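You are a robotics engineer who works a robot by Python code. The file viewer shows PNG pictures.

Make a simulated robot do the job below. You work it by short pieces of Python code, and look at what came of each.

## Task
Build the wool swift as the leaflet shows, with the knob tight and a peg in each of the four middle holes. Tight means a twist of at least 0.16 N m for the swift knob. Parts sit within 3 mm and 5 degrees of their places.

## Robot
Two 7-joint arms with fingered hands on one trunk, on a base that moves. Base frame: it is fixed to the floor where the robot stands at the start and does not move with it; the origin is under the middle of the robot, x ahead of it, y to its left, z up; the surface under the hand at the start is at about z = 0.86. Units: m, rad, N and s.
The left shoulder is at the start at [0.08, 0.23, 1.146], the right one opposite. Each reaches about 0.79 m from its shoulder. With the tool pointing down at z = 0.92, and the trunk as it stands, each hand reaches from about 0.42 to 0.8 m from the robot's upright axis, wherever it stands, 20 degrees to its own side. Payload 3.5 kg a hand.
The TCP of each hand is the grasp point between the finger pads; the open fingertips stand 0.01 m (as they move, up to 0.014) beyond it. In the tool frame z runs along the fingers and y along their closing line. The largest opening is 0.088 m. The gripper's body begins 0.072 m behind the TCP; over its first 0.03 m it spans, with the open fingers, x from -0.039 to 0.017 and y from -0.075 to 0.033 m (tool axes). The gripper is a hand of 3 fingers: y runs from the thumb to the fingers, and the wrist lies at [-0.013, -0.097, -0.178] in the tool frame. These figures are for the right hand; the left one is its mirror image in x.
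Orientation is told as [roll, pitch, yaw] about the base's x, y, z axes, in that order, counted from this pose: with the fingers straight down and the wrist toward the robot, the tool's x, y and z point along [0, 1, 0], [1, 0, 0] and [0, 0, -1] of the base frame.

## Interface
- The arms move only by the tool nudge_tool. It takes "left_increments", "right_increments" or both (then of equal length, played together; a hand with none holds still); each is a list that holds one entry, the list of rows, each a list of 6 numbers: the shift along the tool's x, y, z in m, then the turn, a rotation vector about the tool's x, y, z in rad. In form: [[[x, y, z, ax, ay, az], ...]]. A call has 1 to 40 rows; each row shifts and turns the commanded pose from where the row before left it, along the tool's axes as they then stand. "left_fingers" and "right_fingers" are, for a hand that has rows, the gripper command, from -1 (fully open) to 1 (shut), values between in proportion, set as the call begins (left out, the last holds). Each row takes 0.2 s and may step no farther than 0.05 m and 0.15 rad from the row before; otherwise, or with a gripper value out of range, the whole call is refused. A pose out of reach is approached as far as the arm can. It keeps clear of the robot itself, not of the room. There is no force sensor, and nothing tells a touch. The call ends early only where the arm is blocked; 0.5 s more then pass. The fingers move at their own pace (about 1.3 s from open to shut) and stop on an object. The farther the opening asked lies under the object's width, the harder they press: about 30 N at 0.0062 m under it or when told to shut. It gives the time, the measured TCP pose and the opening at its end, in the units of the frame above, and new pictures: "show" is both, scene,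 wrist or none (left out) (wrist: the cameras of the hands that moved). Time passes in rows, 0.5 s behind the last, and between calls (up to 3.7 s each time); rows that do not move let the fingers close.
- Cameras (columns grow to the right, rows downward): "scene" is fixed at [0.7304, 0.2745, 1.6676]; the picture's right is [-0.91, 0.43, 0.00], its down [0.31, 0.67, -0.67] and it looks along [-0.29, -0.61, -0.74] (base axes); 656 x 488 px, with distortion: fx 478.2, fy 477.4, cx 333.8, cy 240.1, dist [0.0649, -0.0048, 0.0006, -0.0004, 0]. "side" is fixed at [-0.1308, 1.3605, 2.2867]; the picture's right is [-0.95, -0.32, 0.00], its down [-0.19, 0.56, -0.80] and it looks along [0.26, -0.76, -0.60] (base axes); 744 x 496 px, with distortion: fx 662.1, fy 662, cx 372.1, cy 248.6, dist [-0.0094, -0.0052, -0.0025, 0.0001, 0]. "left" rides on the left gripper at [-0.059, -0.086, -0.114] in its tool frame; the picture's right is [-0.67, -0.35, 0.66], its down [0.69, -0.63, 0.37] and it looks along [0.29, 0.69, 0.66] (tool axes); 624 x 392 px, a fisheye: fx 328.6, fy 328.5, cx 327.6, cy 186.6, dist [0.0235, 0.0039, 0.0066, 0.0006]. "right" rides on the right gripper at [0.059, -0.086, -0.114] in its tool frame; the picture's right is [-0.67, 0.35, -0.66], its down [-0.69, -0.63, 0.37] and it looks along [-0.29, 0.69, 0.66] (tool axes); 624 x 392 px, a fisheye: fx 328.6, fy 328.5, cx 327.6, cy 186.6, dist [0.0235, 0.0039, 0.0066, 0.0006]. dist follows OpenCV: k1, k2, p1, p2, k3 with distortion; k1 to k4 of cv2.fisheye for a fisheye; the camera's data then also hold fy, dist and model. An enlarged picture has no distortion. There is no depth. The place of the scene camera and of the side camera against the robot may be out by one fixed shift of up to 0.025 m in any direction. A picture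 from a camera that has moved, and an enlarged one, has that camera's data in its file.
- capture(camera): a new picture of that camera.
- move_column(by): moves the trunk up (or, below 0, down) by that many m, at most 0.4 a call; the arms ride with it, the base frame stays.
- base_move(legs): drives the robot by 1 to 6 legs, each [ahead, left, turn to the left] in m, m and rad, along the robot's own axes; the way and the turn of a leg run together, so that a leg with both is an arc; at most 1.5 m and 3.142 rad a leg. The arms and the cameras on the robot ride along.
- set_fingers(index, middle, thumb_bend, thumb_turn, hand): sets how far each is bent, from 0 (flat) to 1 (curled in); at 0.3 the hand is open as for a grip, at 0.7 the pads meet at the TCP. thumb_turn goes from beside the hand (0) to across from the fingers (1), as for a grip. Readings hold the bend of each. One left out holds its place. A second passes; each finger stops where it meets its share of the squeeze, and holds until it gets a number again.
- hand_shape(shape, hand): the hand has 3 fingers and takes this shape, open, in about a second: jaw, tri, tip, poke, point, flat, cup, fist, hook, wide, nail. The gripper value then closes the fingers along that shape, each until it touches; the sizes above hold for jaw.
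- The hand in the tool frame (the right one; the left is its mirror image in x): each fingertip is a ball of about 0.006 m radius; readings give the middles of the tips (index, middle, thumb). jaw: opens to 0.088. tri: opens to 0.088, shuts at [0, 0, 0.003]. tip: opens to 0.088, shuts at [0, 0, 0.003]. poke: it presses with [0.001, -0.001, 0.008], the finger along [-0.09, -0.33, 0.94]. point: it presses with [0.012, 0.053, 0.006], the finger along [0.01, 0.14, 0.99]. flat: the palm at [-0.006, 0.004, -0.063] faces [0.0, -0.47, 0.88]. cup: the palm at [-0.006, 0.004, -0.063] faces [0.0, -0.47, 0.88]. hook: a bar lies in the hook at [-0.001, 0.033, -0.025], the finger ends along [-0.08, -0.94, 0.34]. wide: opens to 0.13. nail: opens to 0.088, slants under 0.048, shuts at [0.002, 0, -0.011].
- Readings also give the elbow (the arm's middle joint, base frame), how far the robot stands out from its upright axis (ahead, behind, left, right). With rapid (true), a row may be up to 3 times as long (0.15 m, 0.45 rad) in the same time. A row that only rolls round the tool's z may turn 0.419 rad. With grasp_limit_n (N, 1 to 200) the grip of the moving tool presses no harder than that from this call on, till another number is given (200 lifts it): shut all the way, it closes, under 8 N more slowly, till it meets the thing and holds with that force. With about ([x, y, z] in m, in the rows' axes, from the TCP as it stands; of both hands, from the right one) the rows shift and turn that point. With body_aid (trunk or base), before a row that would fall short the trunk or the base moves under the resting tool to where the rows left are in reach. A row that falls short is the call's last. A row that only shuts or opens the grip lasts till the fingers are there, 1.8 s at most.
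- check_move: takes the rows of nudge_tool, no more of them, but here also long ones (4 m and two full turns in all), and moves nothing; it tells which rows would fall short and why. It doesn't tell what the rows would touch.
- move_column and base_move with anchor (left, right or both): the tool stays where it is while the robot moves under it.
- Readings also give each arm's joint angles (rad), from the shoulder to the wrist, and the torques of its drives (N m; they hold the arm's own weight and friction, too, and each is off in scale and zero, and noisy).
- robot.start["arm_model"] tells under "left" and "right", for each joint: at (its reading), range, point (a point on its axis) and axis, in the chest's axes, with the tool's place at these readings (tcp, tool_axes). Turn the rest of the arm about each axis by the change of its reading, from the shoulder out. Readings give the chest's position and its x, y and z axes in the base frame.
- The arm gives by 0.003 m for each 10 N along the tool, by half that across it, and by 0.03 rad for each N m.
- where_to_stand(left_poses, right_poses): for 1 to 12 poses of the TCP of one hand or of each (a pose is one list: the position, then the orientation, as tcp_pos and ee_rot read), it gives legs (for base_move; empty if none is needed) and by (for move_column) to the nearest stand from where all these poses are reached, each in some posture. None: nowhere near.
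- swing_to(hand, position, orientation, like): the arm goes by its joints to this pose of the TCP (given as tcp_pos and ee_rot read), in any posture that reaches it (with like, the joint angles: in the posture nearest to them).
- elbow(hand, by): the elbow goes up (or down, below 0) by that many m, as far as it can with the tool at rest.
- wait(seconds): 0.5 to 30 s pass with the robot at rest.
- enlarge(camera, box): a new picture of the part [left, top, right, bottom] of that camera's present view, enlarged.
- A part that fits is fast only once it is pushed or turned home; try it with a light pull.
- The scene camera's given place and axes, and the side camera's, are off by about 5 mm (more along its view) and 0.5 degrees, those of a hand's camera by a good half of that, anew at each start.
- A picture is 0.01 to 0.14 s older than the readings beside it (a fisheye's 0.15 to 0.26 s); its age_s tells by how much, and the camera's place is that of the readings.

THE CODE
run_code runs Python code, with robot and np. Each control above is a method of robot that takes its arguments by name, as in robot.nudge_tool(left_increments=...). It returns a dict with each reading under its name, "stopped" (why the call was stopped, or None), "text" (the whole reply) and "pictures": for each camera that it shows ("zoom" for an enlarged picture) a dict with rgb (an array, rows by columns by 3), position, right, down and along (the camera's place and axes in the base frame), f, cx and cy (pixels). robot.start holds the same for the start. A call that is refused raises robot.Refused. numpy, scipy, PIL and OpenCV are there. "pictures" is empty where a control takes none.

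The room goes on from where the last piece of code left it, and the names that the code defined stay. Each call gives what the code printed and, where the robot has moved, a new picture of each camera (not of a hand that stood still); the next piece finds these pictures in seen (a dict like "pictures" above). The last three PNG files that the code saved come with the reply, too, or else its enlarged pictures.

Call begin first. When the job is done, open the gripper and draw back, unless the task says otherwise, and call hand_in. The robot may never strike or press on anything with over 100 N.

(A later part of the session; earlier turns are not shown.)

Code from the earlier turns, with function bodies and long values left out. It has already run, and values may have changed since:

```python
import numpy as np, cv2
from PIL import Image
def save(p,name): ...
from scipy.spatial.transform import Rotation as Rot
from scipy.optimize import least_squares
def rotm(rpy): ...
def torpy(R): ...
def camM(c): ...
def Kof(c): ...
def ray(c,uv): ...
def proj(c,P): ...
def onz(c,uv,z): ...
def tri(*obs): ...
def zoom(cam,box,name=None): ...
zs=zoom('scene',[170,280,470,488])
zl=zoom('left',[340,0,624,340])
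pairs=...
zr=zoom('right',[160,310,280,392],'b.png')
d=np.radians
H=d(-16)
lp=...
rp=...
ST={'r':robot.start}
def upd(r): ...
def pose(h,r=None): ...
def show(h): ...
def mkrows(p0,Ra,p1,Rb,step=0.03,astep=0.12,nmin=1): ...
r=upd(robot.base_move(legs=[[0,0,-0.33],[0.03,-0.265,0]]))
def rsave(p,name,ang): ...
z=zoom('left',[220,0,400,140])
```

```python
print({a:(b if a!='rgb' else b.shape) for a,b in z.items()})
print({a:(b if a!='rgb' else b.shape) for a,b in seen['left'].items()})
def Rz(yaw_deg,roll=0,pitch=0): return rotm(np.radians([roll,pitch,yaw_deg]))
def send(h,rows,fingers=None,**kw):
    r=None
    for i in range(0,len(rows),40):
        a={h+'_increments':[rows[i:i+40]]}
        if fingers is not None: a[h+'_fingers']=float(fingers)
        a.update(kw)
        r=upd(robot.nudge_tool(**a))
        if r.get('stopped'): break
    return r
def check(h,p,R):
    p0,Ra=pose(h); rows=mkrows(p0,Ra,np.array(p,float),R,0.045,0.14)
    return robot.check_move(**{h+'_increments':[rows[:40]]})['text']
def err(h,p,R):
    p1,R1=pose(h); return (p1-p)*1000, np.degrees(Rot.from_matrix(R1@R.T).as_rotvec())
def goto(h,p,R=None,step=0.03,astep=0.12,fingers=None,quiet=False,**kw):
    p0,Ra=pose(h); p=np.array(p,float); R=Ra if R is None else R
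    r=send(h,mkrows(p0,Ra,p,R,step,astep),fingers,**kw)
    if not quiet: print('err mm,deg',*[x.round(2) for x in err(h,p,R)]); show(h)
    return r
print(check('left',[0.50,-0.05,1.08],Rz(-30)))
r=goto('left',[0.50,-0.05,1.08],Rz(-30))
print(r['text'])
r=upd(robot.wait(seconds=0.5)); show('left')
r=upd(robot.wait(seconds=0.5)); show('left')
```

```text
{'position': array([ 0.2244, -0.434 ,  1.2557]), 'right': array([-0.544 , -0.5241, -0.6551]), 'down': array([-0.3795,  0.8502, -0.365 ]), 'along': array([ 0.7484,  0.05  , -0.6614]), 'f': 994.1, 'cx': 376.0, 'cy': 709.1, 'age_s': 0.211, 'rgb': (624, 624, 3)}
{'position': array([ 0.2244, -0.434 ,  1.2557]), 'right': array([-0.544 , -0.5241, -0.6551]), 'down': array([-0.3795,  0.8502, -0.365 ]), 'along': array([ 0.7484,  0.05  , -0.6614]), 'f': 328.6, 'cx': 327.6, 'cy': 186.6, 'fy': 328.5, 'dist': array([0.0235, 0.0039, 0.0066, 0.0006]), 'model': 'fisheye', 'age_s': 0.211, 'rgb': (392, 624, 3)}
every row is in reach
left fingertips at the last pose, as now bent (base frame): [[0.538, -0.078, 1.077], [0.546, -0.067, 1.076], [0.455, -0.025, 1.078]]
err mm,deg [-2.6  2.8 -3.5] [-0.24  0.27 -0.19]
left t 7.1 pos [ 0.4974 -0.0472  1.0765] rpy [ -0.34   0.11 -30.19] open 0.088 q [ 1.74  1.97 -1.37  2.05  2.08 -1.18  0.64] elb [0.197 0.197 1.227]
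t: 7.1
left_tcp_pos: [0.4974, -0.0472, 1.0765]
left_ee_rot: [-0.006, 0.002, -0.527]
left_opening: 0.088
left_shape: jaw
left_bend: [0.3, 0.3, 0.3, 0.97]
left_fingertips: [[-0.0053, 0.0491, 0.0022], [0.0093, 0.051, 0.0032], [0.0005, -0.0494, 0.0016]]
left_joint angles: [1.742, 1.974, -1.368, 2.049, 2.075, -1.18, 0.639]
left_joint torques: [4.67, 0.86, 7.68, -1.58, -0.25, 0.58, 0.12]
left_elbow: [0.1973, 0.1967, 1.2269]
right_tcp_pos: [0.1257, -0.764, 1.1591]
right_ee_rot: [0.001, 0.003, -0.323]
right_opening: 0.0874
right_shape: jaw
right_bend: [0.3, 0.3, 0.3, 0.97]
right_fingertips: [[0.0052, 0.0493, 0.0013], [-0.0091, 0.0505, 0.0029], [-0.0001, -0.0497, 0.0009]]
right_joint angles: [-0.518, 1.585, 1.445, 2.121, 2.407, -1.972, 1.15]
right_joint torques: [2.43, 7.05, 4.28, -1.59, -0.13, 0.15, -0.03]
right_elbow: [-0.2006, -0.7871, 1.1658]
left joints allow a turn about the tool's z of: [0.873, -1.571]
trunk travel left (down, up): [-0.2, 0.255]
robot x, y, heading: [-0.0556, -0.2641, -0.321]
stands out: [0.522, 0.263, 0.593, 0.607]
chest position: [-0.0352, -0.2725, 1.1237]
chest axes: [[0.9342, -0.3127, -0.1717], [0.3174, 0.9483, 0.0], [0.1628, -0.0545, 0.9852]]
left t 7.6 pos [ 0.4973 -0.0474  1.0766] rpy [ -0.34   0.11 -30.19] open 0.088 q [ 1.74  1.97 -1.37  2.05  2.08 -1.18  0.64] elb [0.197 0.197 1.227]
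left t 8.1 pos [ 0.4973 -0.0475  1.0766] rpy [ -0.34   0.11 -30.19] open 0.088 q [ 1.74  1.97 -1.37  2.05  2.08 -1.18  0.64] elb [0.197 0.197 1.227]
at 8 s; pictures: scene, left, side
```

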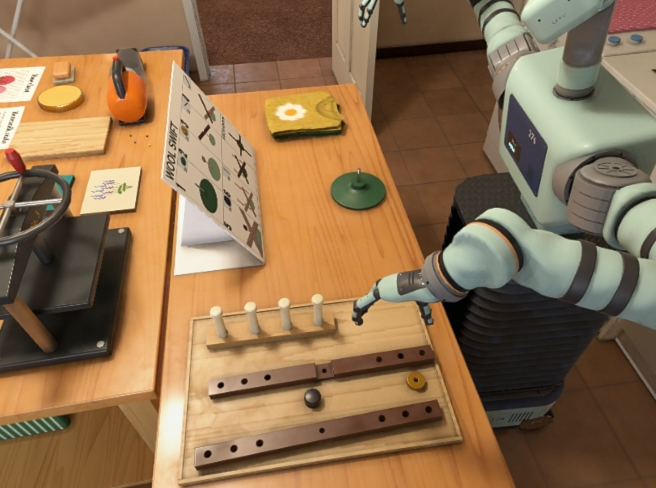

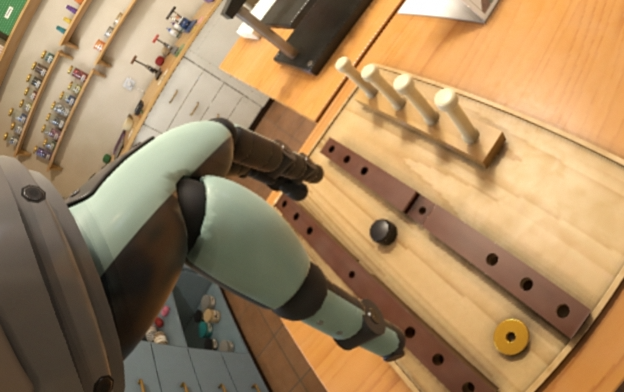

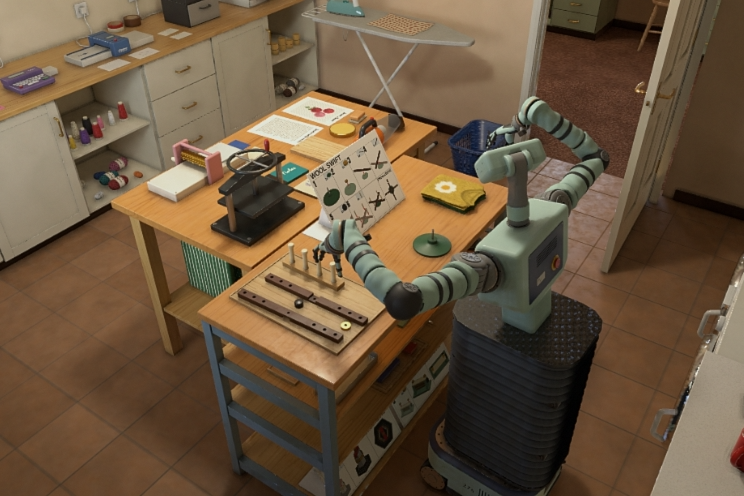

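```python
from scipy import ndimage as ndi
CAL={'left':np.zeros(6),'right':np.zeros(6),'scene':np.zeros(6),'side':np.zeros(6)}
def fix(c,cam,cal=None):
    # correction in the camera's own axes
    x=CAL[cam] if cal is None else cal
    M=camM(c); U,_,Vt=np.linalg.svd(M); M=U@Vt
    o=dict(c); o['position']=np.array(c['position'])+M@x[:3]
    M2=M@Rot.from_rotvec(x[3:6]).as_matrix(); o['right'],o['down'],o['along']=M2.T
    return o
def full(cam):
    return robot.capture(camera=cam)['pictures'][cam]
def zat(cam,P,c0=None,size=None):
    c0=c0 or full(cam); uv=proj(fix(c0,cam),P)[0]; h,w=c0['rgb'].shape[:2]
    s=size or {'left':100,'right':100,'scene':80,'side':82}[cam]
    if not(0<=uv[0]<w and 0<=uv[1]<h): return None
    l=int(np.clip(uv[0]-s/2,0,w-s)); t=int(np.clip(uv[1]-s/2,0,h-s))
    return zoom(cam,[l,t,l+s,t+s])
def rect(c,P,half=0.012,res=0.0001,ex=(0,-1,0),ey=(-1,0,0)):
    n=int(round(2*half/res))+1; g=np.linspace(-half,half,n); U,V=np.meshgrid(g,g)
    W=np.array(P,float)+U.reshape(-1,1)*np.array(ex,float)+V.reshape(-1,1)*np.array(ey,float)
    if c.get('model')=='radial':
        uv=np.vstack([proj(c,W[i:i+20000]) for i in range(0,len(W),20000)])
    else: uv=proj(c,W)
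    uv=uv.reshape(n,n,2).astype(np.float32)
    return cv2.remap(np.asarray(c['rgb']).astype(np.uint8),uv[...,0],uv[...,1],cv2.INTER_CUBIC)
def circ(img,rlo,rhi,sign=1,search=None,ch=None):
    g=img.astype(float).mean(2) if ch is None else img.astype(float)@np.array(ch)
    g=ndi.gaussian_filter(np.log(np.maximum(g,0)+15),1.5); n=g.shape[0]; c0=(n-1)/2
    gy,gx=np.gradient(g); th=np.linspace(0,2*np.pi,72,endpoint=False); cs,sn=np.cos(th),np.sin(th)
    search=search or int(c0-rhi-3); best=(-1e9,)
    offs=np.arange(-search,search+1,2); X,Y=np.meshgrid(offs+c0,offs+c0)
    for r in np.arange(rlo,rhi+1,2):
        xi=np.clip((X[...,None]+r*cs).round().astype(int),0,n-1); yi=np.clip((Y[...,None]+r*sn).round().astype(int),0,n-1)
        v=gx[yi,xi]*cs+gy[yi,xi]*sn; v=v*sign if sign else np.abs(v)
        sc_=(np.sign(v)*np.sqrt(np.abs(v))).mean(-1); k=np.unravel_index(sc_.argmax(),sc_.shape)
        if sc_[k]>best[0]: best=(sc_[k],X[k],Y[k],r)
    _,x,y,r=best
    for it in range(2):
        rr=np.arange(r-6,r+6.01,0.25)
        prof=ndi.map_coordinates(g,[y+np.outer(sn,rr),x+np.outer(cs,rr)],order=1,mode='nearest')
        dv=np.gradient(prof,axis=1); dv=dv*sign if sign else np.abs(dv); k=dv.argmax(1); w=np.clip(dv.max(1)/np.percentile(dv.max(1),70),0,1)
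        px=x+cs*rr[k]; py=y+sn*rr[k]
        s=least_squares(lambda q:w*(np.hypot(px-q[0],py-q[1])-q[2]),[x,y,r],loss='soft_l1',f_scale=0.7); x,y,r=s.x
    return x,y,r,best[0],float(np.sqrt(np.mean(s.fun**2)))
def findc(c,cam,P,rlo,rhi,half=0.013,sign=1,res=0.0001,ch=None):
    cf=fix(c,cam); im=rect(cf,P,half,res); x,y,r,sc_,rms=circ(im,rlo/res,rhi/res,sign,ch=ch)
    Q=np.array(P,float)+np.array([-(y*res-half),-(x*res-half),0]); vis=im.copy()
    cv2.circle(vis,(int(x*16),int(y*16)),int(r*16),(0,255,0),1,cv2.LINE_AA,4)
    return dict(Q=Q,uv=proj(cf,Q)[0],r=r*res,score=sc_,rms=rms,vis=vis)
def mont(ims,name,cols=5,size=None):
    ims=[np.asarray(i).astype(np.uint8) for i in ims]
    if size: ims=[cv2.resize(i,(size,int(size*i.shape[0]/i.shape[1])),interpolation=cv2.INTER_AREA) for i in ims]
    h=max(i.shape[0] for i in ims); w=max(i.shape[1] for i in ims); cols=min(cols,len(ims)); rows=-(-len(ims)//cols)
    o=np.zeros((rows*h,cols*w,3),np.uint8)
    for k,i in enumerate(ims): o[k//cols*h:k//cols*h+i.shape[0],k%cols*w:k%cols*w+i.shape[1]]=i
    Image.fromarray(o).save(name)
PT={k:tri((zs,a),(zl,b))[0] for k,(a,b) in pairs.items()}
holes=['washer','Actr','An1','An2','An3','Af3','Af2','Af1','Bctr','Bn1','Bn2','Bn3','Bf3','Bf2','Bf1']
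OBS=[]
c0=full('left'); ims=[]
for k in holes:
    z=zat('left',PT[k],c0)
    if z is None: continue
    f=findc(z,'left',PT[k],0.003,0.007,half=0.022,res=0.00015); ims.append(f['vis']); print(k,f['Q']-PT[k],round(f['r'],4),round(f['score'],3),round(f['rms'],2))
mont(ims,'a.png',5,200)
```

```text
washer [ 0.0027 -0.0053  0.    ] 0.0036 0.411 1.01
Actr [ 0.003  -0.0047  0.    ] 0.0044 0.446 0.17
An1 [ 0.0025 -0.0044  0.    ] 0.0055 0.438 0.6
An2 [ 0.0031 -0.0047  0.    ] 0.0059 0.388 1.15
An3 [ 0.0031 -0.0054  0.    ] 0.0059 0.418 0.17
Af3 [ 0.0032 -0.0043  0.    ] 0.0057 0.487 0.25
Af2 [ 0.0026 -0.0044  0.    ] 0.0057 0.408 0.25
Af1 [ 0.0046 -0.0049  0.    ] 0.0057 0.481 0.35
Bctr [ 0.0028 -0.005   0.    ] 0.0044 0.397 0.26
Bn2 [ 0.0032 -0.0045  0.    ] 0.0059 0.379 0.23
Bn3 [ 0.003  -0.0045  0.    ] 0.0059 0.429 0.23
Bf3 [ 0.0034 -0.0047  0.    ] 0.0057 0.464 0.29
Bf2 [ 0.0045 -0.0044  0.    ] 0.0057 0.397 0.34
Bf1 [ 0.0034 -0.004   0.    ] 0.0057 0.441 0.4
at 8 s; pictures: a.png
```

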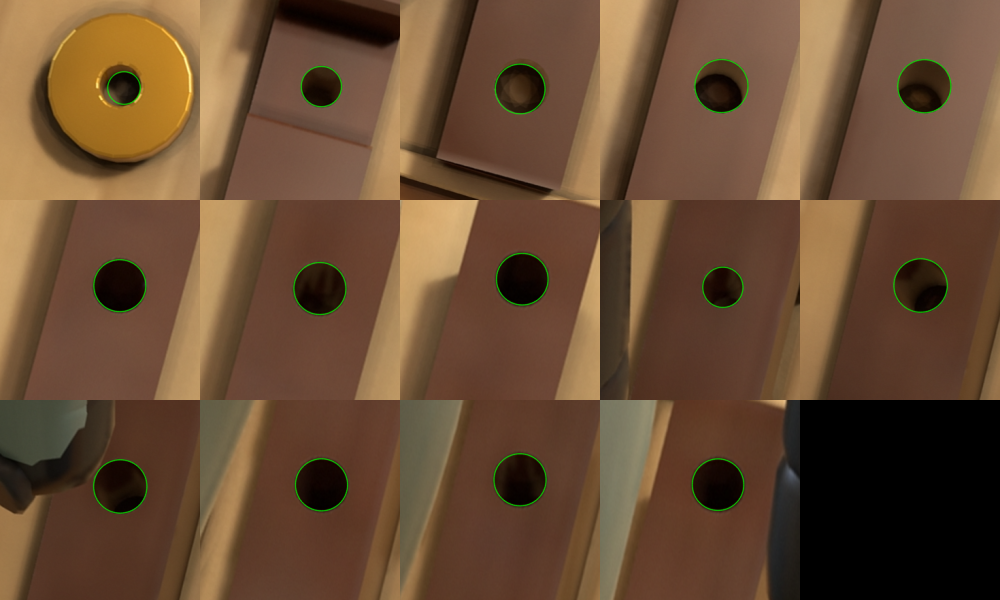

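```python
holes=holes[1:]
for k in holes: PT[k]=PT[k]+[0.003,-0.0045,0]
VID=[0]
def collect(cam,keys,name=None,half=0.02):
    c0=full(cam); ims=[]; VID[0]+=1; n=0
    for k in keys:
        z=zat(cam,PT[k],c0)
        if z is None: continue
        lo,hi=(0.0038,0.005) if 'ctr' in k else (0.005,0.0064)
        f=findc(z,cam,PT[k],lo,hi,half=half,res=0.00015)
        ok=f['score']>0.3 and f['rms']<0.7 and lo<f['r']<hi
        if ok: OBS.append(dict(cam=cam,view=VID[0],key=k,c={a:b for a,b in z.items() if a!='rgb'},uv=f['uv'],r=f['r'],z=PT[k][2])); n+=1
        ims.append(f['vis'] if ok else f['vis']//3)
    print(cam,'view',VID[0],'n',n); return ims
allims=[]
allims+=collect('left',holes)
for p,R in [([0.56,-0.02,1.03],Rz(-70)),([0.62,0.0,1.03],Rz(-106)),([0.50,0.02,1.0],Rz(-106)),([0.56,-0.08,1.06],Rz(-20)),([0.50,0.0,1.0],Rz(-10))]:
    t=check('left',p,R)
    if not t.startswith('every'): print(t); continue
    goto('left',p,R); upd(robot.wait(seconds=0.5)); allims+=collect('left',holes)
mont(allims,'a.png',14,90)
```

```text
left view 1 n 12
err mm,deg [3.  0.2 0.6] [-0.01 -0.31  0.21]
left t 9.8 pos [ 0.563  -0.0198  1.0306] rpy [  0.29  -0.11 -69.79] open 0.088 q [ 1.6   1.73 -1.44  1.49  2.71 -1.3  -0.56] elb [0.267 0.168 1.211]
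left view 2 n 6
err mm,deg [-0.8 -3.2  1.2] [-0.03  0.31 -0.28]
left t 12.1 pos [ 0.6192 -0.0032  1.0312] rpy [  -0.29   -0.11 -106.28] open 0.088 q [ 1.53  1.09 -0.74  0.37  2.88 -2.61 -0.67] elb [0.38  0.033 1.157]
left view 3 n 11
err mm,deg [-0.6 -0.2 -3.3] [-0.05 -0.17  0.  ]
left t 14.2 pos [0.4994 0.0198 0.9967] rpy [   0.17    0.   -106.  ] open 0.088 q [ 0.64  1.54 -0.23  1.42  2.88 -2.06 -0.68] elb [0.265 0.185 1.116]
left view 4 n 10
err mm,deg [0.  3.  5.2] [ 0.18 -0.19  0.41]
left t 17.8 pos [ 0.56   -0.077   1.0652] rpy [  0.23  -0.11 -19.6 ] open 0.088 q [ 1.03  1.58 -0.49  1.85  1.86 -1.54  1.03] elb [0.282 0.168 1.161]
left view 5 n 7
err mm,deg [2.2 1.6 0.7] [-0.62  0.11 -0.08]
left t 19.5 pos [0.5022 0.0016 1.0007] rpy [ -0.63   0.   -10.08] open 0.088 q [ 0.6   2.13 -0.6   2.11  1.71 -0.79  1.01] elb [0.179 0.185 1.266]
left view 6 n 12
at 20 s; pictures: scene, left, side, a.png
```

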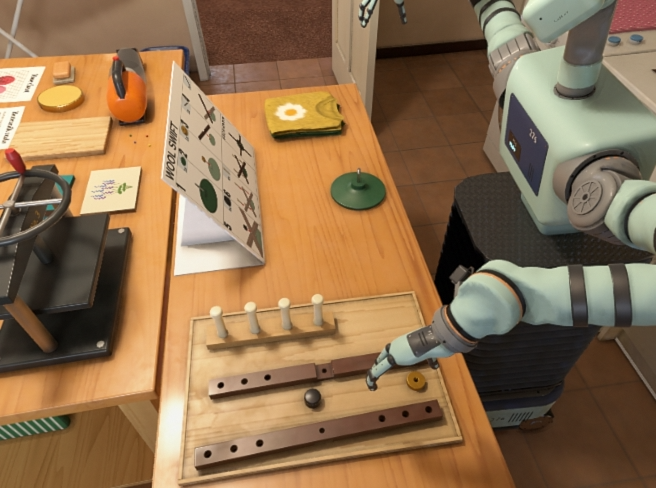

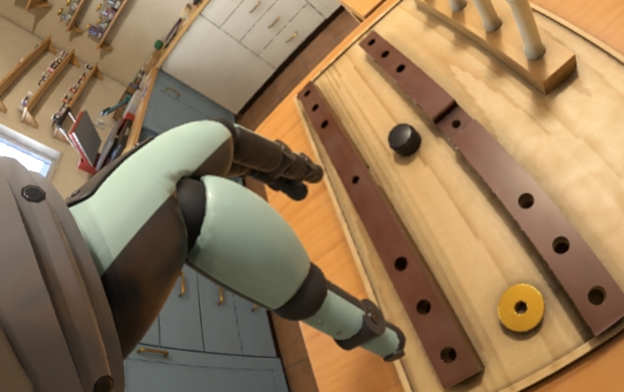

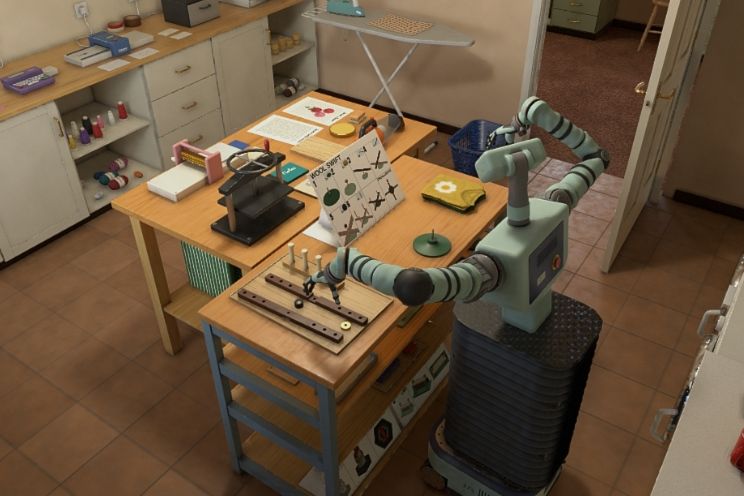

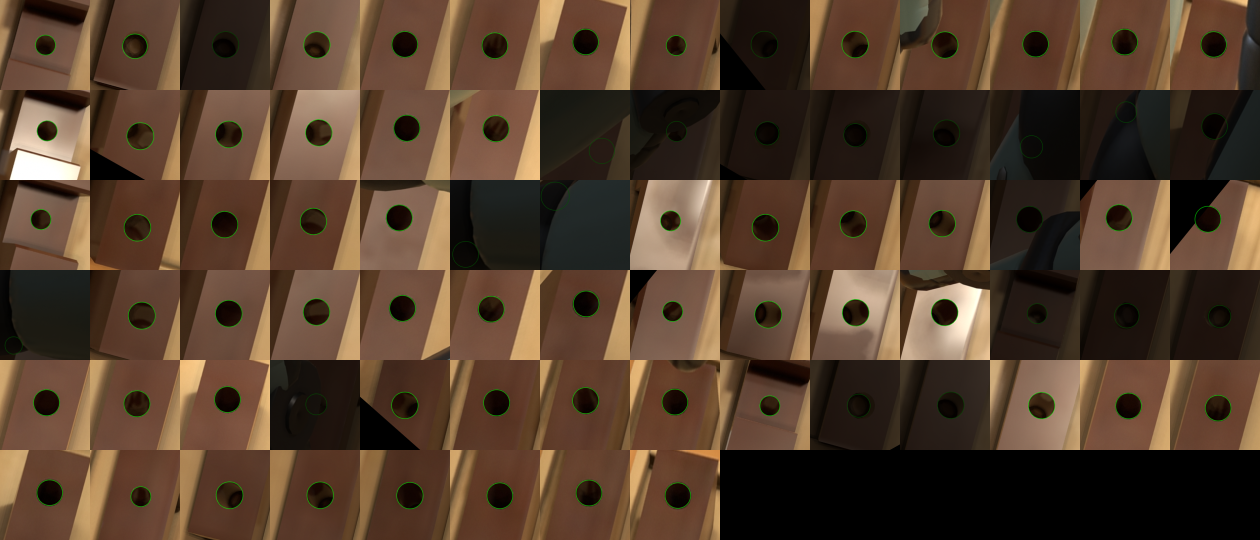

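```python
goto('left',[0.42,0.08,1.10],Rz(-20))
# scene: start from a rough shift
sc=full('scene')
def scres(x):
    c=fix(zs,'scene',np.r_[x,0,0,0]); return np.concatenate([proj(c,PT[k])[0]-pairs[k][0] for k in holes])
CAL['scene'][:3]=least_squares(scres,np.zeros(3)).x; print(CAL['scene'])
ims=collect('scene',holes); mont(ims,'a.png',7,130)
def BA(obs,sp=0.0004,sr=0.0015,verbose=True):
    keys=sorted({o['key'] for o in obs}); cams=sorted({o['cam'] for o in obs}); views=sorted({o['view'] for o in obs if o['cam'] in('left','right')})
    def unpack(x):
        P={k:x[3*i:3*i+3] for i,k in enumerate(keys)}; n=3*len(keys)
        C={c:x[n+6*i:n+6*i+6] for i,c in enumerate(cams)}; n+=6*len(cams)
        V={v:x[n+6*i:n+6*i+6] for i,v in enumerate(views)}
        return P,C,V
    pre=[]
    for o in obs:
        c=fix(o['c'],o['cam'],np.zeros(6)); pre.append((camM(c),c['position'],np.array([(o['uv'][0]-c['cx'])/c['f'],(o['uv'][1]-c['cy'])/c['f'],1.])))
    Ms=np.array([p[0] for p in pre]); Ps=np.array([p[1] for p in pre]); Ns=np.array([p[2]/np.linalg.norm(p[2]) for p in pre])
    def geo(x):
        P,C,V=unpack(x)
        D=np.array([C[o['cam']]+V.get(o['view'],0) for o in obs]); X=np.array([P[o['key']] for o in obs])
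        dirs=np.einsum('nij,nj->ni',Ms,Rot.from_rotvec(D[:,3:]).apply(Ns)); org=Ps+np.einsum('nij,nj->ni',Ms,D[:,:3])
        return np.cross(X-org,dirs)
    def res(x):
        P,C,V=unpack(x); out=[geo(x).ravel()/0.00015]
        for c in cams: out.append(C[c]/(np.array([.004]*3+[.006]*3) if c in('left','right') else np.array([.02]*3+[.01]*3)))
        for v in views: out.append(V[v]/np.array([sp]*3+[sr]*3))
        return np.concatenate(out)
    x0=np.concatenate([PT[k] for k in keys]+[CAL[c] for c in cams]+[np.zeros(6)]*len(views))
    s=least_squares(res,x0,loss='soft_l1',f_scale=2,x_scale=0.001); P,C,V=unpack(s.x)
    sd=unpack(np.sqrt(np.diag(np.linalg.inv(s.jac.T@s.jac))))
    if verbose:
        print('rms mm',np.sqrt((geo(s.x)**2).sum(1).mean())*1000)
        for c in cams: print(c,(C[c]*1000).round(2),(sd[1][c]*1000).round(2))
        for v in views: print(' view',v,(V[v]*1000).round(2))
        for k in keys: print(k,P[k],(sd[0][k]*1000).round(2))
    return P,C,V
P,C,V=BA(OBS)
```

```text
err mm,deg [-1.7 -3.1 -3.3] [ 0.05 -0.2  -0.11]
left t 21.7 pos [0.4183 0.0769 1.0967] rpy [  0.11  -0.17 -20.11] open 0.088 q [ 1.31  2.5  -1.13  2.13  2.4  -1.    0.24] elb [0.05  0.19  1.278]
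[-0.0101 -0.0051  0.0075  0.      0.      0.    ]
scene view 7 n 14
rms mm 0.0730144090042903
left [-2.57 -0.44  2.18 -0.9   3.33 -3.47] [2.75 1.59 2.78 2.33 2.04 2.45]
scene [-15.21   0.25   1.42   8.5    1.44  -5.19] [2.3  3.67 3.88 2.95 3.07 2.74]
 view 1 [ 0.12 -0.29 -0.07  0.81 -1.2  -1.57]
 view 2 [ 0.4   0.39 -0.17 -1.44  2.16  0.56]
 view 3 [-0.18 -0.1   0.1   1.66 -0.2   0.72]
 view 4 [ 0.    0.08  0.13 -0.56 -0.14  0.4 ]
 view 5 [ 0.18 -0.11  0.22 -0.22 -0.05 -0.9 ]
 view 6 [-0.66  0.05 -0.18 -0.23 -0.05  0.39]
Actr [ 0.5832 -0.1095  0.8817] [0.48 0.49 4.25]
Af1 [ 0.7561 -0.1557  0.8907] [0.99 0.87 4.28]
Af2 [ 0.7177 -0.1455  0.8907] [0.85 0.76 4.27]
Af3 [ 0.6793 -0.1352  0.8907] [0.71 0.65 4.26]
An1 [ 0.4102 -0.0632  0.8908] [0.66 0.67 4.24]
An2 [ 0.4487 -0.0735  0.8908] [0.57 0.62 4.25]
An3 [ 0.4872 -0.0837  0.8908] [0.48 0.5  4.24]
Bctr [ 0.6305 -0.0127  0.8903] [0.48 0.46 4.24]
Bf1 [ 0.8042 -0.0553  0.8905] [1.06 0.88 4.28]
Bf2 [ 0.7656 -0.0458  0.8904] [0.91 0.77 4.27]
Bf3 [ 0.7269 -0.0364  0.8904] [0.77 0.66 4.26]
Bn1 [0.4565 0.0298 0.8905] [0.57 0.59 4.23]
Bn2 [0.4952 0.0203 0.8904] [0.47 0.5  4.23]
Bn3 [0.5338 0.0109 0.8904] [0.41 0.44 4.23]
at 22 s; pictures: scene, left, side, a.png
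```

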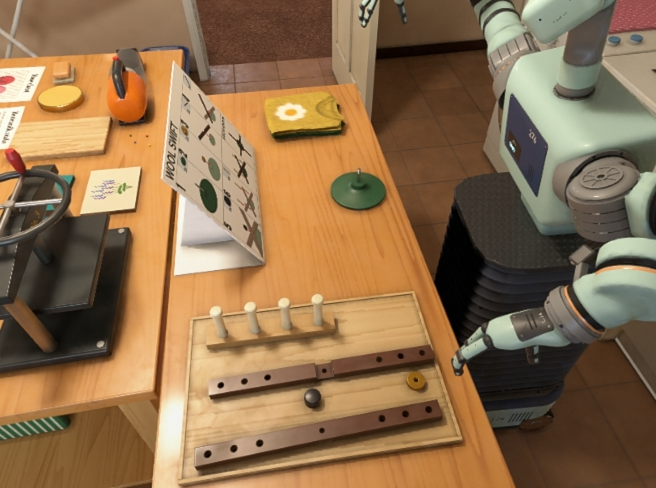

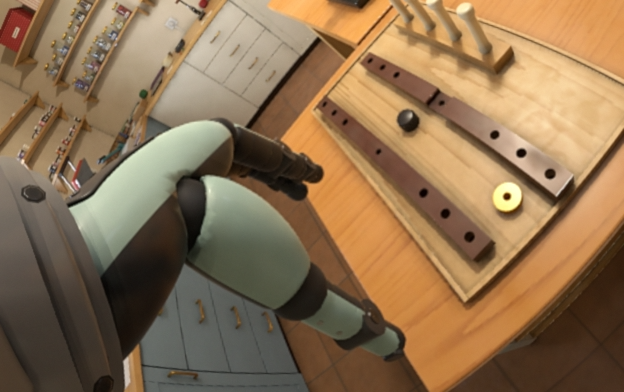

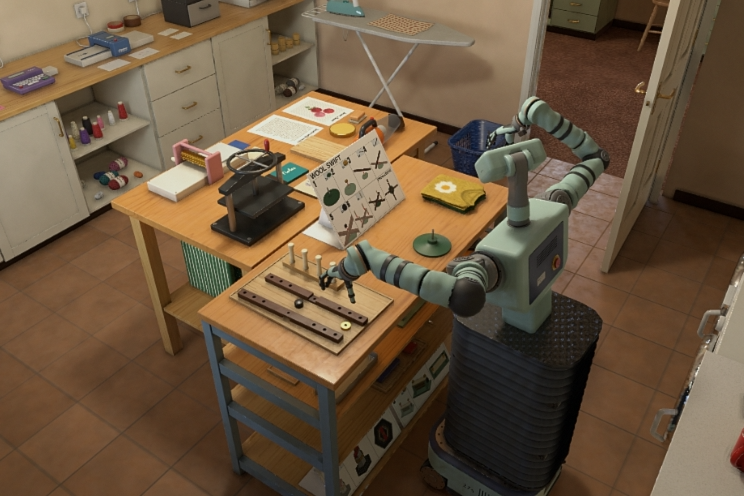

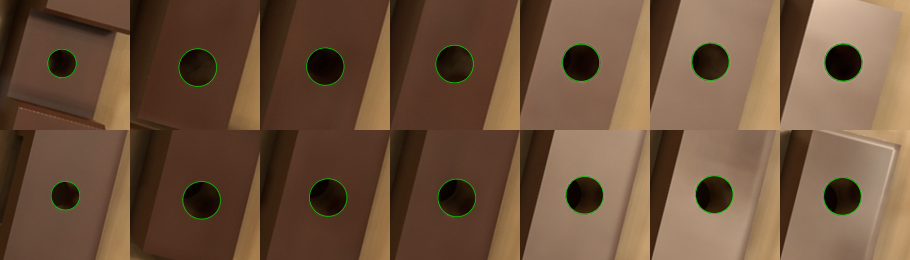

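```python
for k in P: PT[k]=P[k].copy()
for c in C: CAL[c]=C[c].copy()
r=upd(robot.move_column(by=-0.08)); show('left'); show('right'); print(r['chest position'],r['chest axes'])
def Rt(yaw,ax=0,ay=0): return Rz(yaw)@Rot.from_rotvec(np.radians([ax,ay,0])).as_matrix()
allims=[]
for p,R in [([0.50,-0.02,1.03],Rt(-30,30,0)),([0.60,-0.05,1.05],Rt(-40,-25,0)),([0.56,-0.04,1.04],Rt(-60,0,-30)),([0.56,-0.04,1.04],Rt(-60,0,25)),([0.66,-0.04,1.03],Rt(-90,30,0)),([0.55,-0.04,1.15],Rt(-50,10,-10)),([0.46,0.03,0.98],Rt(-60,20,-20))]:
    t=check('left',p,R)
    if not t.startswith('every'): print(t); continue
    goto('left',p,R); upd(robot.wait(seconds=0.5)); allims+=collect('left',holes,half=0.012)
mont(allims,'a.png',14,90)
P,C,V=BA(OBS)
```

```text
left t 23.2 pos [0.4169 0.0769 1.018 ] rpy [  0.4    0.   -20.11] open 0.088 q [ 2.    2.56 -1.36  2.17  2.36 -1.46  0.49] elb [0.073 0.206 1.094]
right t 23.2 pos [ 0.1238 -0.7629  1.0792] rpy [  0.11   0.11 -18.28] open 0.0874 q [-0.63  1.51  1.76  2.15  2.53 -2.05  1.18] elb [-0.186 -0.789  1.073]
[-0.0024, -0.2843, 1.0341] [[0.9072, -0.3037, -0.2911], [0.3175, 0.9483, 0.0001], [0.276, -0.0925, 0.9567]]
err mm,deg [ 2.6 -1.7 -0.4] [ 0.1  -0.03  0.09]
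left t 24.7 pos [ 0.5026 -0.0217  1.0296] rpy [  0.11  30.02 -29.85] open 0.088 q [ 1.8   1.76 -1.08  1.69  2.67 -2.23  1.02] elb [0.296 0.153 1.131]
left view 8 n 5
err mm,deg [-1.8  5.  -0.8] [-0.22  0.14 -0.06]
left t 27.4 pos [ 0.5982 -0.045   1.0492] rpy [ -0.29 -25.04 -39.94] open 0.088 q [ 1.6   2.06 -1.18  1.83  2.4  -0.68 -0.15] elb [0.219 0.185 1.137]
left view 9 n 5
err mm,deg [ 3.7 -3.4  0.1] [-0.24 -2.39  1.64]
left t 30.5 pos [ 0.5637 -0.0434  1.0401] rpy [-28.07  -1.43 -58.38] open 0.0881 q [ 1.12  1.32  0.03  1.2   2.86 -2.42  0.71] elb [0.358 0.116 1.02 ]
left view 10 n 8
err mm,deg [-1.3  1.6  0.7] [-0.04  0.07  0.36]
left t 33.0 pos [ 0.5587 -0.0384  1.0407] rpy [ 24.92   0.   -59.64] open 0.0881 q [ 0.91  1.19  0.4   1.91  2.16 -2.38  0.48] elb [0.348 0.121 0.962]
left view 11 n 11
err mm,deg [ 0.7 -2.9  0.6] [-0.15 -0.    0.1 ]
left t 35.3 pos [ 0.6607 -0.0429  1.0306] rpy [  0.    29.85 -89.9 ] open 0.0881 q [ 1.81  1.05 -0.66  0.64  2.45 -2.78 -0.05] elb [ 0.418 -0.008  1.108]
left view 12 n 6
left hand would fall short: row 6 (row 6: joint 5 at its end (1 is at the shoulder); short by 0.029 m and 0.14 rad; another posture of the arm reaches the last pose; with body_aid the robot looks for a place from which the rows are in reach)
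left fingertips at the last pose, as now bent (base frame): [[0.576, -0.081, 1.141], [0.587, -0.073, 1.138], [0.519, -0.002, 1.159]]
left hand would fall short: row 4, 5 (row 4: joint 5 at its end (1 is at the shoulder); short by 0.011 m and 0.035 rad; another posture of the arm reaches the last pose; with body_aid the robot looks for a place from which the rows are in reach)
left fingertips at the last pose, as now bent (base frame): [[0.475, -0.014, 0.965], [0.486, -0.007, 0.959], [0.438, 0.072, 0.998]]
rms mm 0.08236753995504478
left [ 0.25  0.69  4.03 -2.36  3.52 -3.81] [0.46 0.39 0.6  1.4  1.28 1.55]
scene [-14.66   1.02   1.75   6.94   0.38  -6.12] [1.91 2.21 2.   2.57 2.26 1.78]
 view 1 [-0.06 -0.39 -0.15  1.1  -1.77 -1.19]
 view 2 [ 0.27  0.4  -0.05 -1.35  1.62  0.6 ]
 view 3 [-0.38 -0.02  0.14  1.6  -0.56  0.58]
 view 4 [-0.04 -0.03  0.22 -0.19  0.01  0.05]
 view 5 [-0.03 -0.2   0.27  0.35 -0.78 -0.53]
 view 6 [-0.92  0.22 -0.2  -0.23 -0.61  0.95]
 view 8 [-0.06 -0.34  0.59  0.49  1.09  0.25]
 view 9 [ 0.4  -0.25 -0.08  0.47  0.82 -1.4 ]
 view 10 [ 0.71  0.32 -0.34 -1.3   0.71  0.42]
 view 11 [-0.05 -0.07 -0.11 -0.26 -1.17 -0.67]
 view 12 [ 0.06  0.41 -0.16 -0.81  0.81  0.55]
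Actr [ 0.5833 -0.1096  0.8771] [0.36 0.38 0.79]
Af1 [ 0.757  -0.1559  0.8861] [0.72 0.54 0.86]
Af2 [ 0.7184 -0.1456  0.8861] [0.62 0.49 0.84]
Af3 [ 0.6798 -0.1353  0.8861] [0.51 0.44 0.81]
An1 [ 0.4097 -0.0633  0.8864] [0.53 0.48 0.81]
An2 [ 0.4483 -0.0736  0.8863] [0.46 0.47 0.83]
An3 [ 0.4869 -0.0839  0.8863] [0.38 0.39 0.75]
Bctr [ 0.6306 -0.0124  0.886 ] [0.38 0.35 0.75]
Bf1 [ 0.8051 -0.055   0.886 ] [0.8  0.51 0.87]
Bf2 [ 0.7663 -0.0455  0.886 ] [0.69 0.46 0.84]
Bf3 [ 0.7276 -0.0361  0.886 ] [0.58 0.42 0.82]
Bn1 [0.456  0.0301 0.8862] [0.46 0.46 0.75]
Bn2 [0.4948 0.0207 0.8862] [0.39 0.42 0.73]
Bn3 [0.5336 0.0112 0.8861] [0.35 0.38 0.72]
at 36 s; pictures: scene, right, left, side, a.png
```

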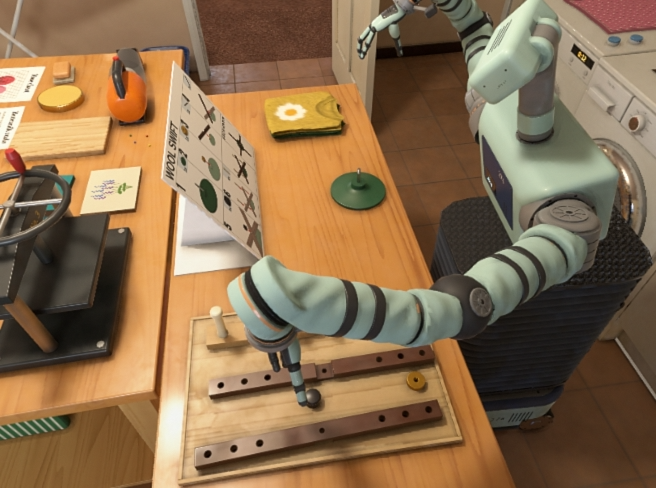

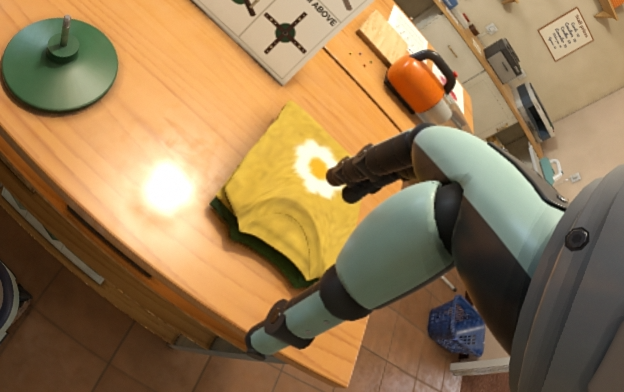

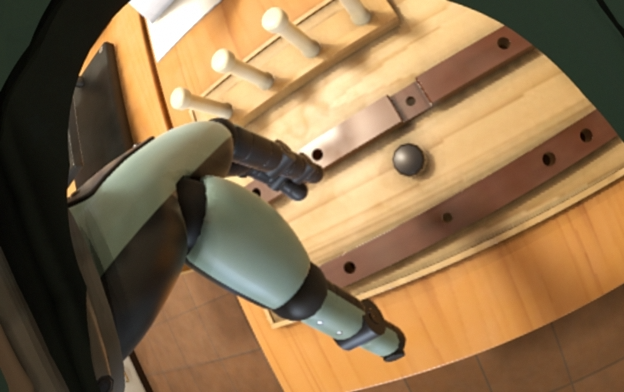

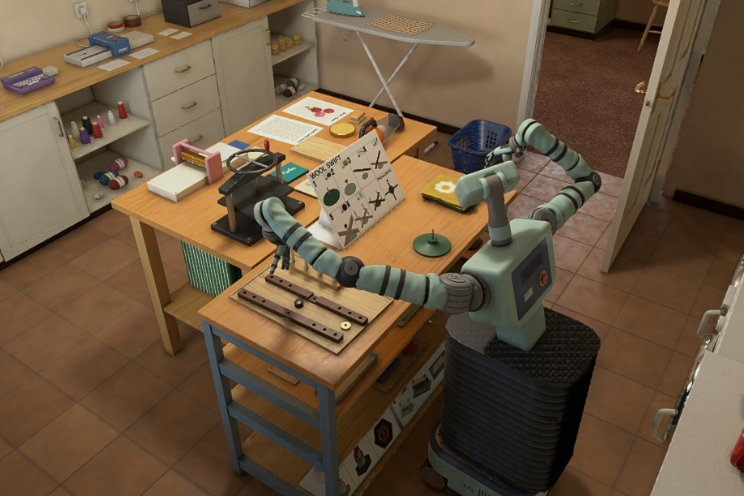

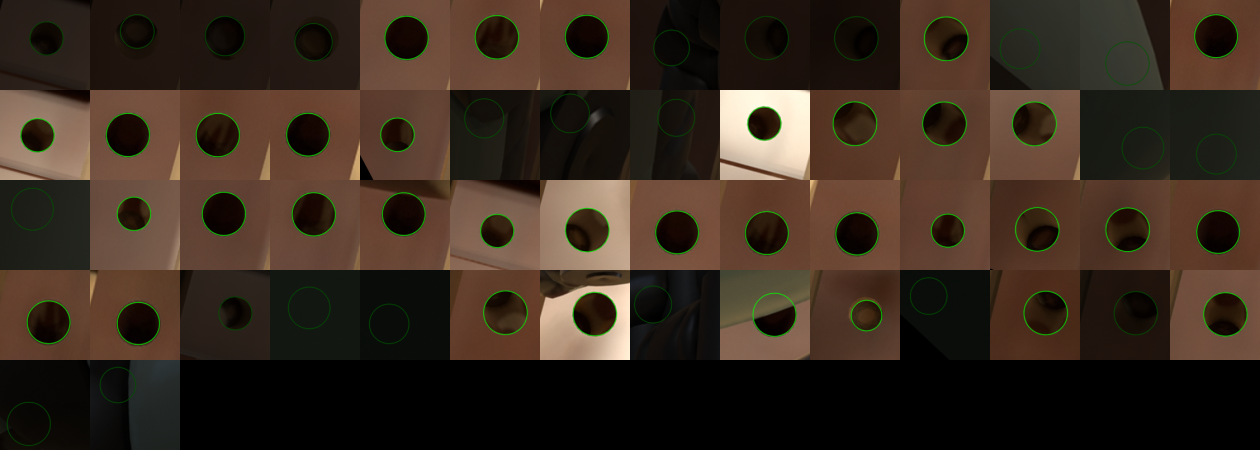

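```python
for k in P: PT[k]=P[k].copy()
for c in C: CAL[c]=C[c].copy()
def sgo(h,p,R,**kw):
    t=check(h,p,R)
    if not t.startswith('every'): print('NOT MOVED',t); return None
    return goto(h,p,R,**kw)
sgo('left',[0.58,-0.05,1.06],Rz(-70))
ims=collect('left',holes,half=0.012)
sgo('left',[0.42,-0.30,1.06],Rz(-60))
sgo('left',[0.34,-0.46,1.0],Rz(-60))
upd(robot.wait(seconds=0.5))
zb=zoom('scene',[320,150,400,220])
sp0=tri((fix(zb,'scene'),(321,130)),(zr,(467,412))); print(sp0)
z=zat('left',[0.298,-0.525,0.915]); save(z,'a.png')
```

```text
err mm,deg [ 0.3 -1.7 -0.2] [ 0.54  0.2  -0.07]
left t 37.4 pos [ 0.5803 -0.0517  1.0598] rpy [  0.     0.57 -70.07] open 0.0881 q [ 1.33  1.56 -0.4   1.36  2.64 -2.    0.08] elb [0.336 0.133 1.082]
left view 13 n 10
err mm,deg [0.  0.8 2.2] [-0.43 -0.18  0.01]
left t 40.0 pos [ 0.42   -0.2992  1.0622] rpy [ -0.06  -0.46 -59.99] open 0.0881 q [ 1.78  1.27 -0.71  2.1   2.23 -1.75  1.15] elb [0.393 0.049 1.107]
err mm,deg [-1.2  0.  -0.2] [-0.08  0.02  0.01]
left t 42.5 pos [ 0.3388 -0.46    0.9998] rpy [ -0.06  -0.06 -59.99] open 0.0881 q [ 1.98  0.73 -1.01  2.04  1.88 -1.74  1.6 ] elb [ 0.422 -0.118  1.113]
(array([ 0.3007, -0.5297,  0.9322]), [0.0018, 0.0018])
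at 43 s; pictures: scene, left, side, a.png
```

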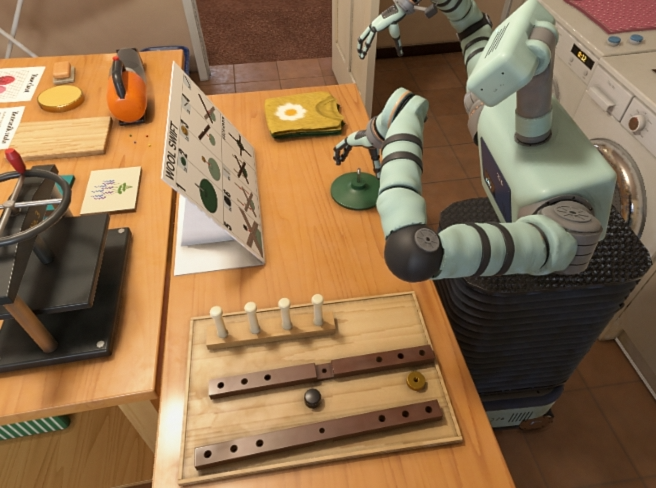

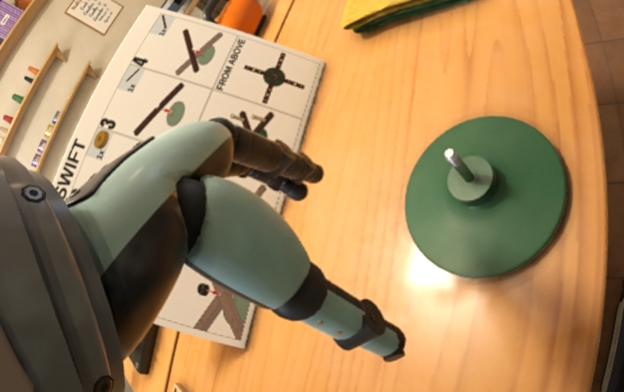

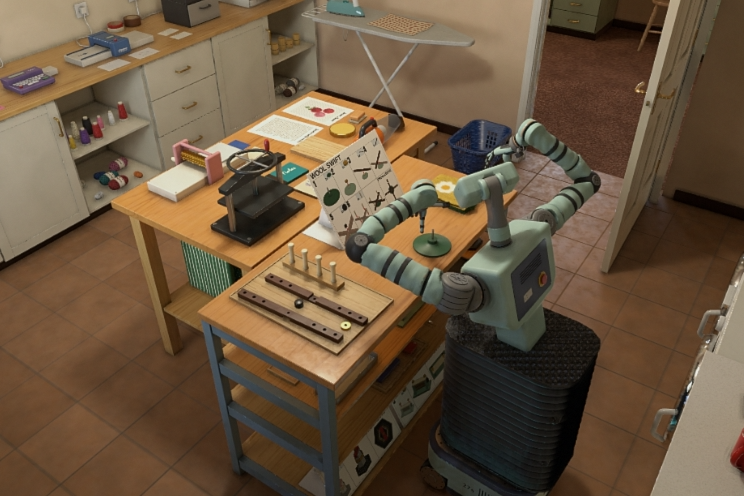

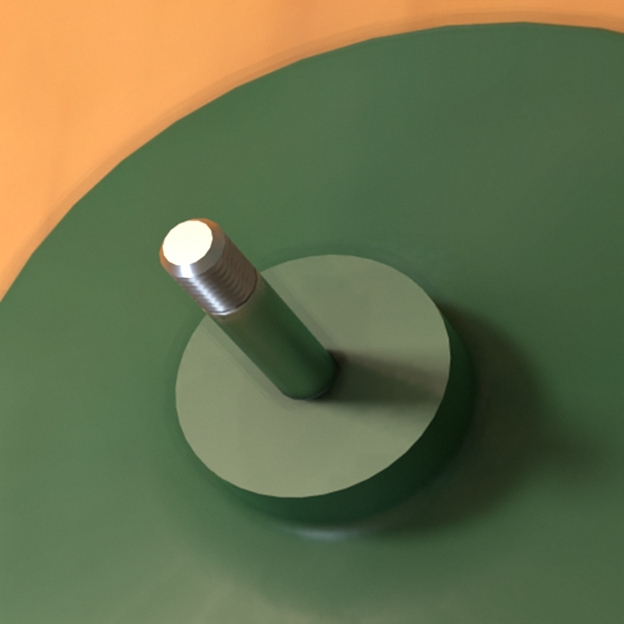

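```python
c=fix(z,'left')
PT['tip']=tri((fix(zb,'scene'),(321,130)),(c,(188,243)))[0]; PT['hub']=tri((fix(zb,'scene'),(317,222)),(c,(311,376)))[0]
print(PT['tip'],PT['hub'])
def colbase(cam,newview=True):
    c0=full(cam); ims=[]
    if newview: VID[0]+=1
    for k,lo,hi,half,res,sg in [('hub',0.016,0.020,0.026,0.00015,0),('tip',0.0025,0.0034,0.007,0.00005,0)]:
        z=zat(cam,PT[k],c0)
        if z is None: continue
        f=findc(z,cam,PT[k],lo,hi,half=half,res=res,sign=sg)
        ok=f['rms']<1.0 and lo<f['r']<hi
        print(cam,k,f['Q'],round(f['r'],4),round(f['score'],3),round(f['rms'],2),ok)
        if ok: OBS.append(dict(cam=cam,view=VID[0],key=k,c={a:b for a,b in z.items() if a!='rgb'},uv=f['uv'],r=f['r'],z=PT[k][2]))
        ims.append(f['vis'] if ok else f['vis']//3)
    return ims
ims=colbase('left')+colbase('right')
for p,R in [([0.33,-0.52,1.0],Rz(-106)),([0.29,-0.47,0.99],Rz(-25)),([0.31,-0.50,0.98],Rz(-70))]:
    if sgo('left',p,R): upd(robot.wait(seconds=0.5)); ims+=colbase('left')
sgo('left',[0.40,-0.25,1.05],Rz(-60))
ims+=colbase('scene')
mont(ims,'a.png',6,200)
```

```text
[ 0.3026 -0.5287  0.9346] [ 0.3022 -0.5284  0.8932]
left hub [ 0.3024 -0.5284  0.8932] 0.018 0.333 0.19 True
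left tip [ 0.3024 -0.5282  0.9346] 0.003 0.36 0.38 True
right hub [ 0.2993 -0.5278  0.8932] 0.0178 0.273 0.24 True
right tip [ 0.2989 -0.5281  0.9346] 0.0029 0.13 1.05 False
err mm,deg [ 0.4 -0.2  0.2] [ 0.13  0.26 -0.05]
left t 44.8 pos [ 0.3304 -0.5202  1.0002] rpy [  -0.29    0.06 -106.05] open 0.0881 q [ 1.8   0.45 -0.78  1.64  2.07 -1.7   0.55] elb [ 0.416 -0.181  1.044]
left hub [ 0.3026 -0.5306  0.8932] 0.018 0.308 0.34 True
left tip [ 0.3026 -0.5305  0.9346] 0.003 0.26 0.69 True
err mm,deg [ 0.7 -0.8  0.5] [ 0.    0.   -0.15]
left t 48.2 pos [ 0.2907 -0.4708  0.9905] rpy [  0.     0.   -25.15] open 0.0881 q [ 2.41  0.58 -1.35  2.03  2.09 -1.89  2.49] elb [ 0.369 -0.18   1.206]
left hub [ 0.3026 -0.5296  0.8932] 0.0181 0.417 0.22 True
left tip [ 0.3026 -0.5294  0.9346] 0.0031 0.324 0.4 True
err mm,deg [-1.5  0.6  0.5] [-0.2  -0.13 -0.07]
left t 50.5 pos [ 0.3085 -0.4994  0.9805] rpy [  0.06  -0.23 -70.07] open 0.0881 q [ 1.92  0.58 -1.    1.98  1.8  -1.69  1.45] elb [ 0.422 -0.155  1.086]
left hub [ 0.3027 -0.5299  0.8932] 0.0181 0.355 0.23 True
left tip [ 0.3027 -0.5298  0.9346] 0.003 0.239 1.16 False
err mm,deg [4.2 1.5 2.2] [ 0.28  0.09 -0.16]
left t 53.5 pos [ 0.4042 -0.2485  1.0522] rpy [  0.06   0.29 -60.16] open 0.0881 q [ 1.66  1.47 -0.6   2.22  2.32 -1.69  1.07] elb [0.36  0.101 1.109]
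scene hub [ 0.3022 -0.5299  0.8932] 0.018 0.179 0.68 True
scene tip [ 0.3023 -0.5298  0.9346] 0.0029 0.123 2.22 False
at 53 s; pictures: scene, left, side, a.png
```

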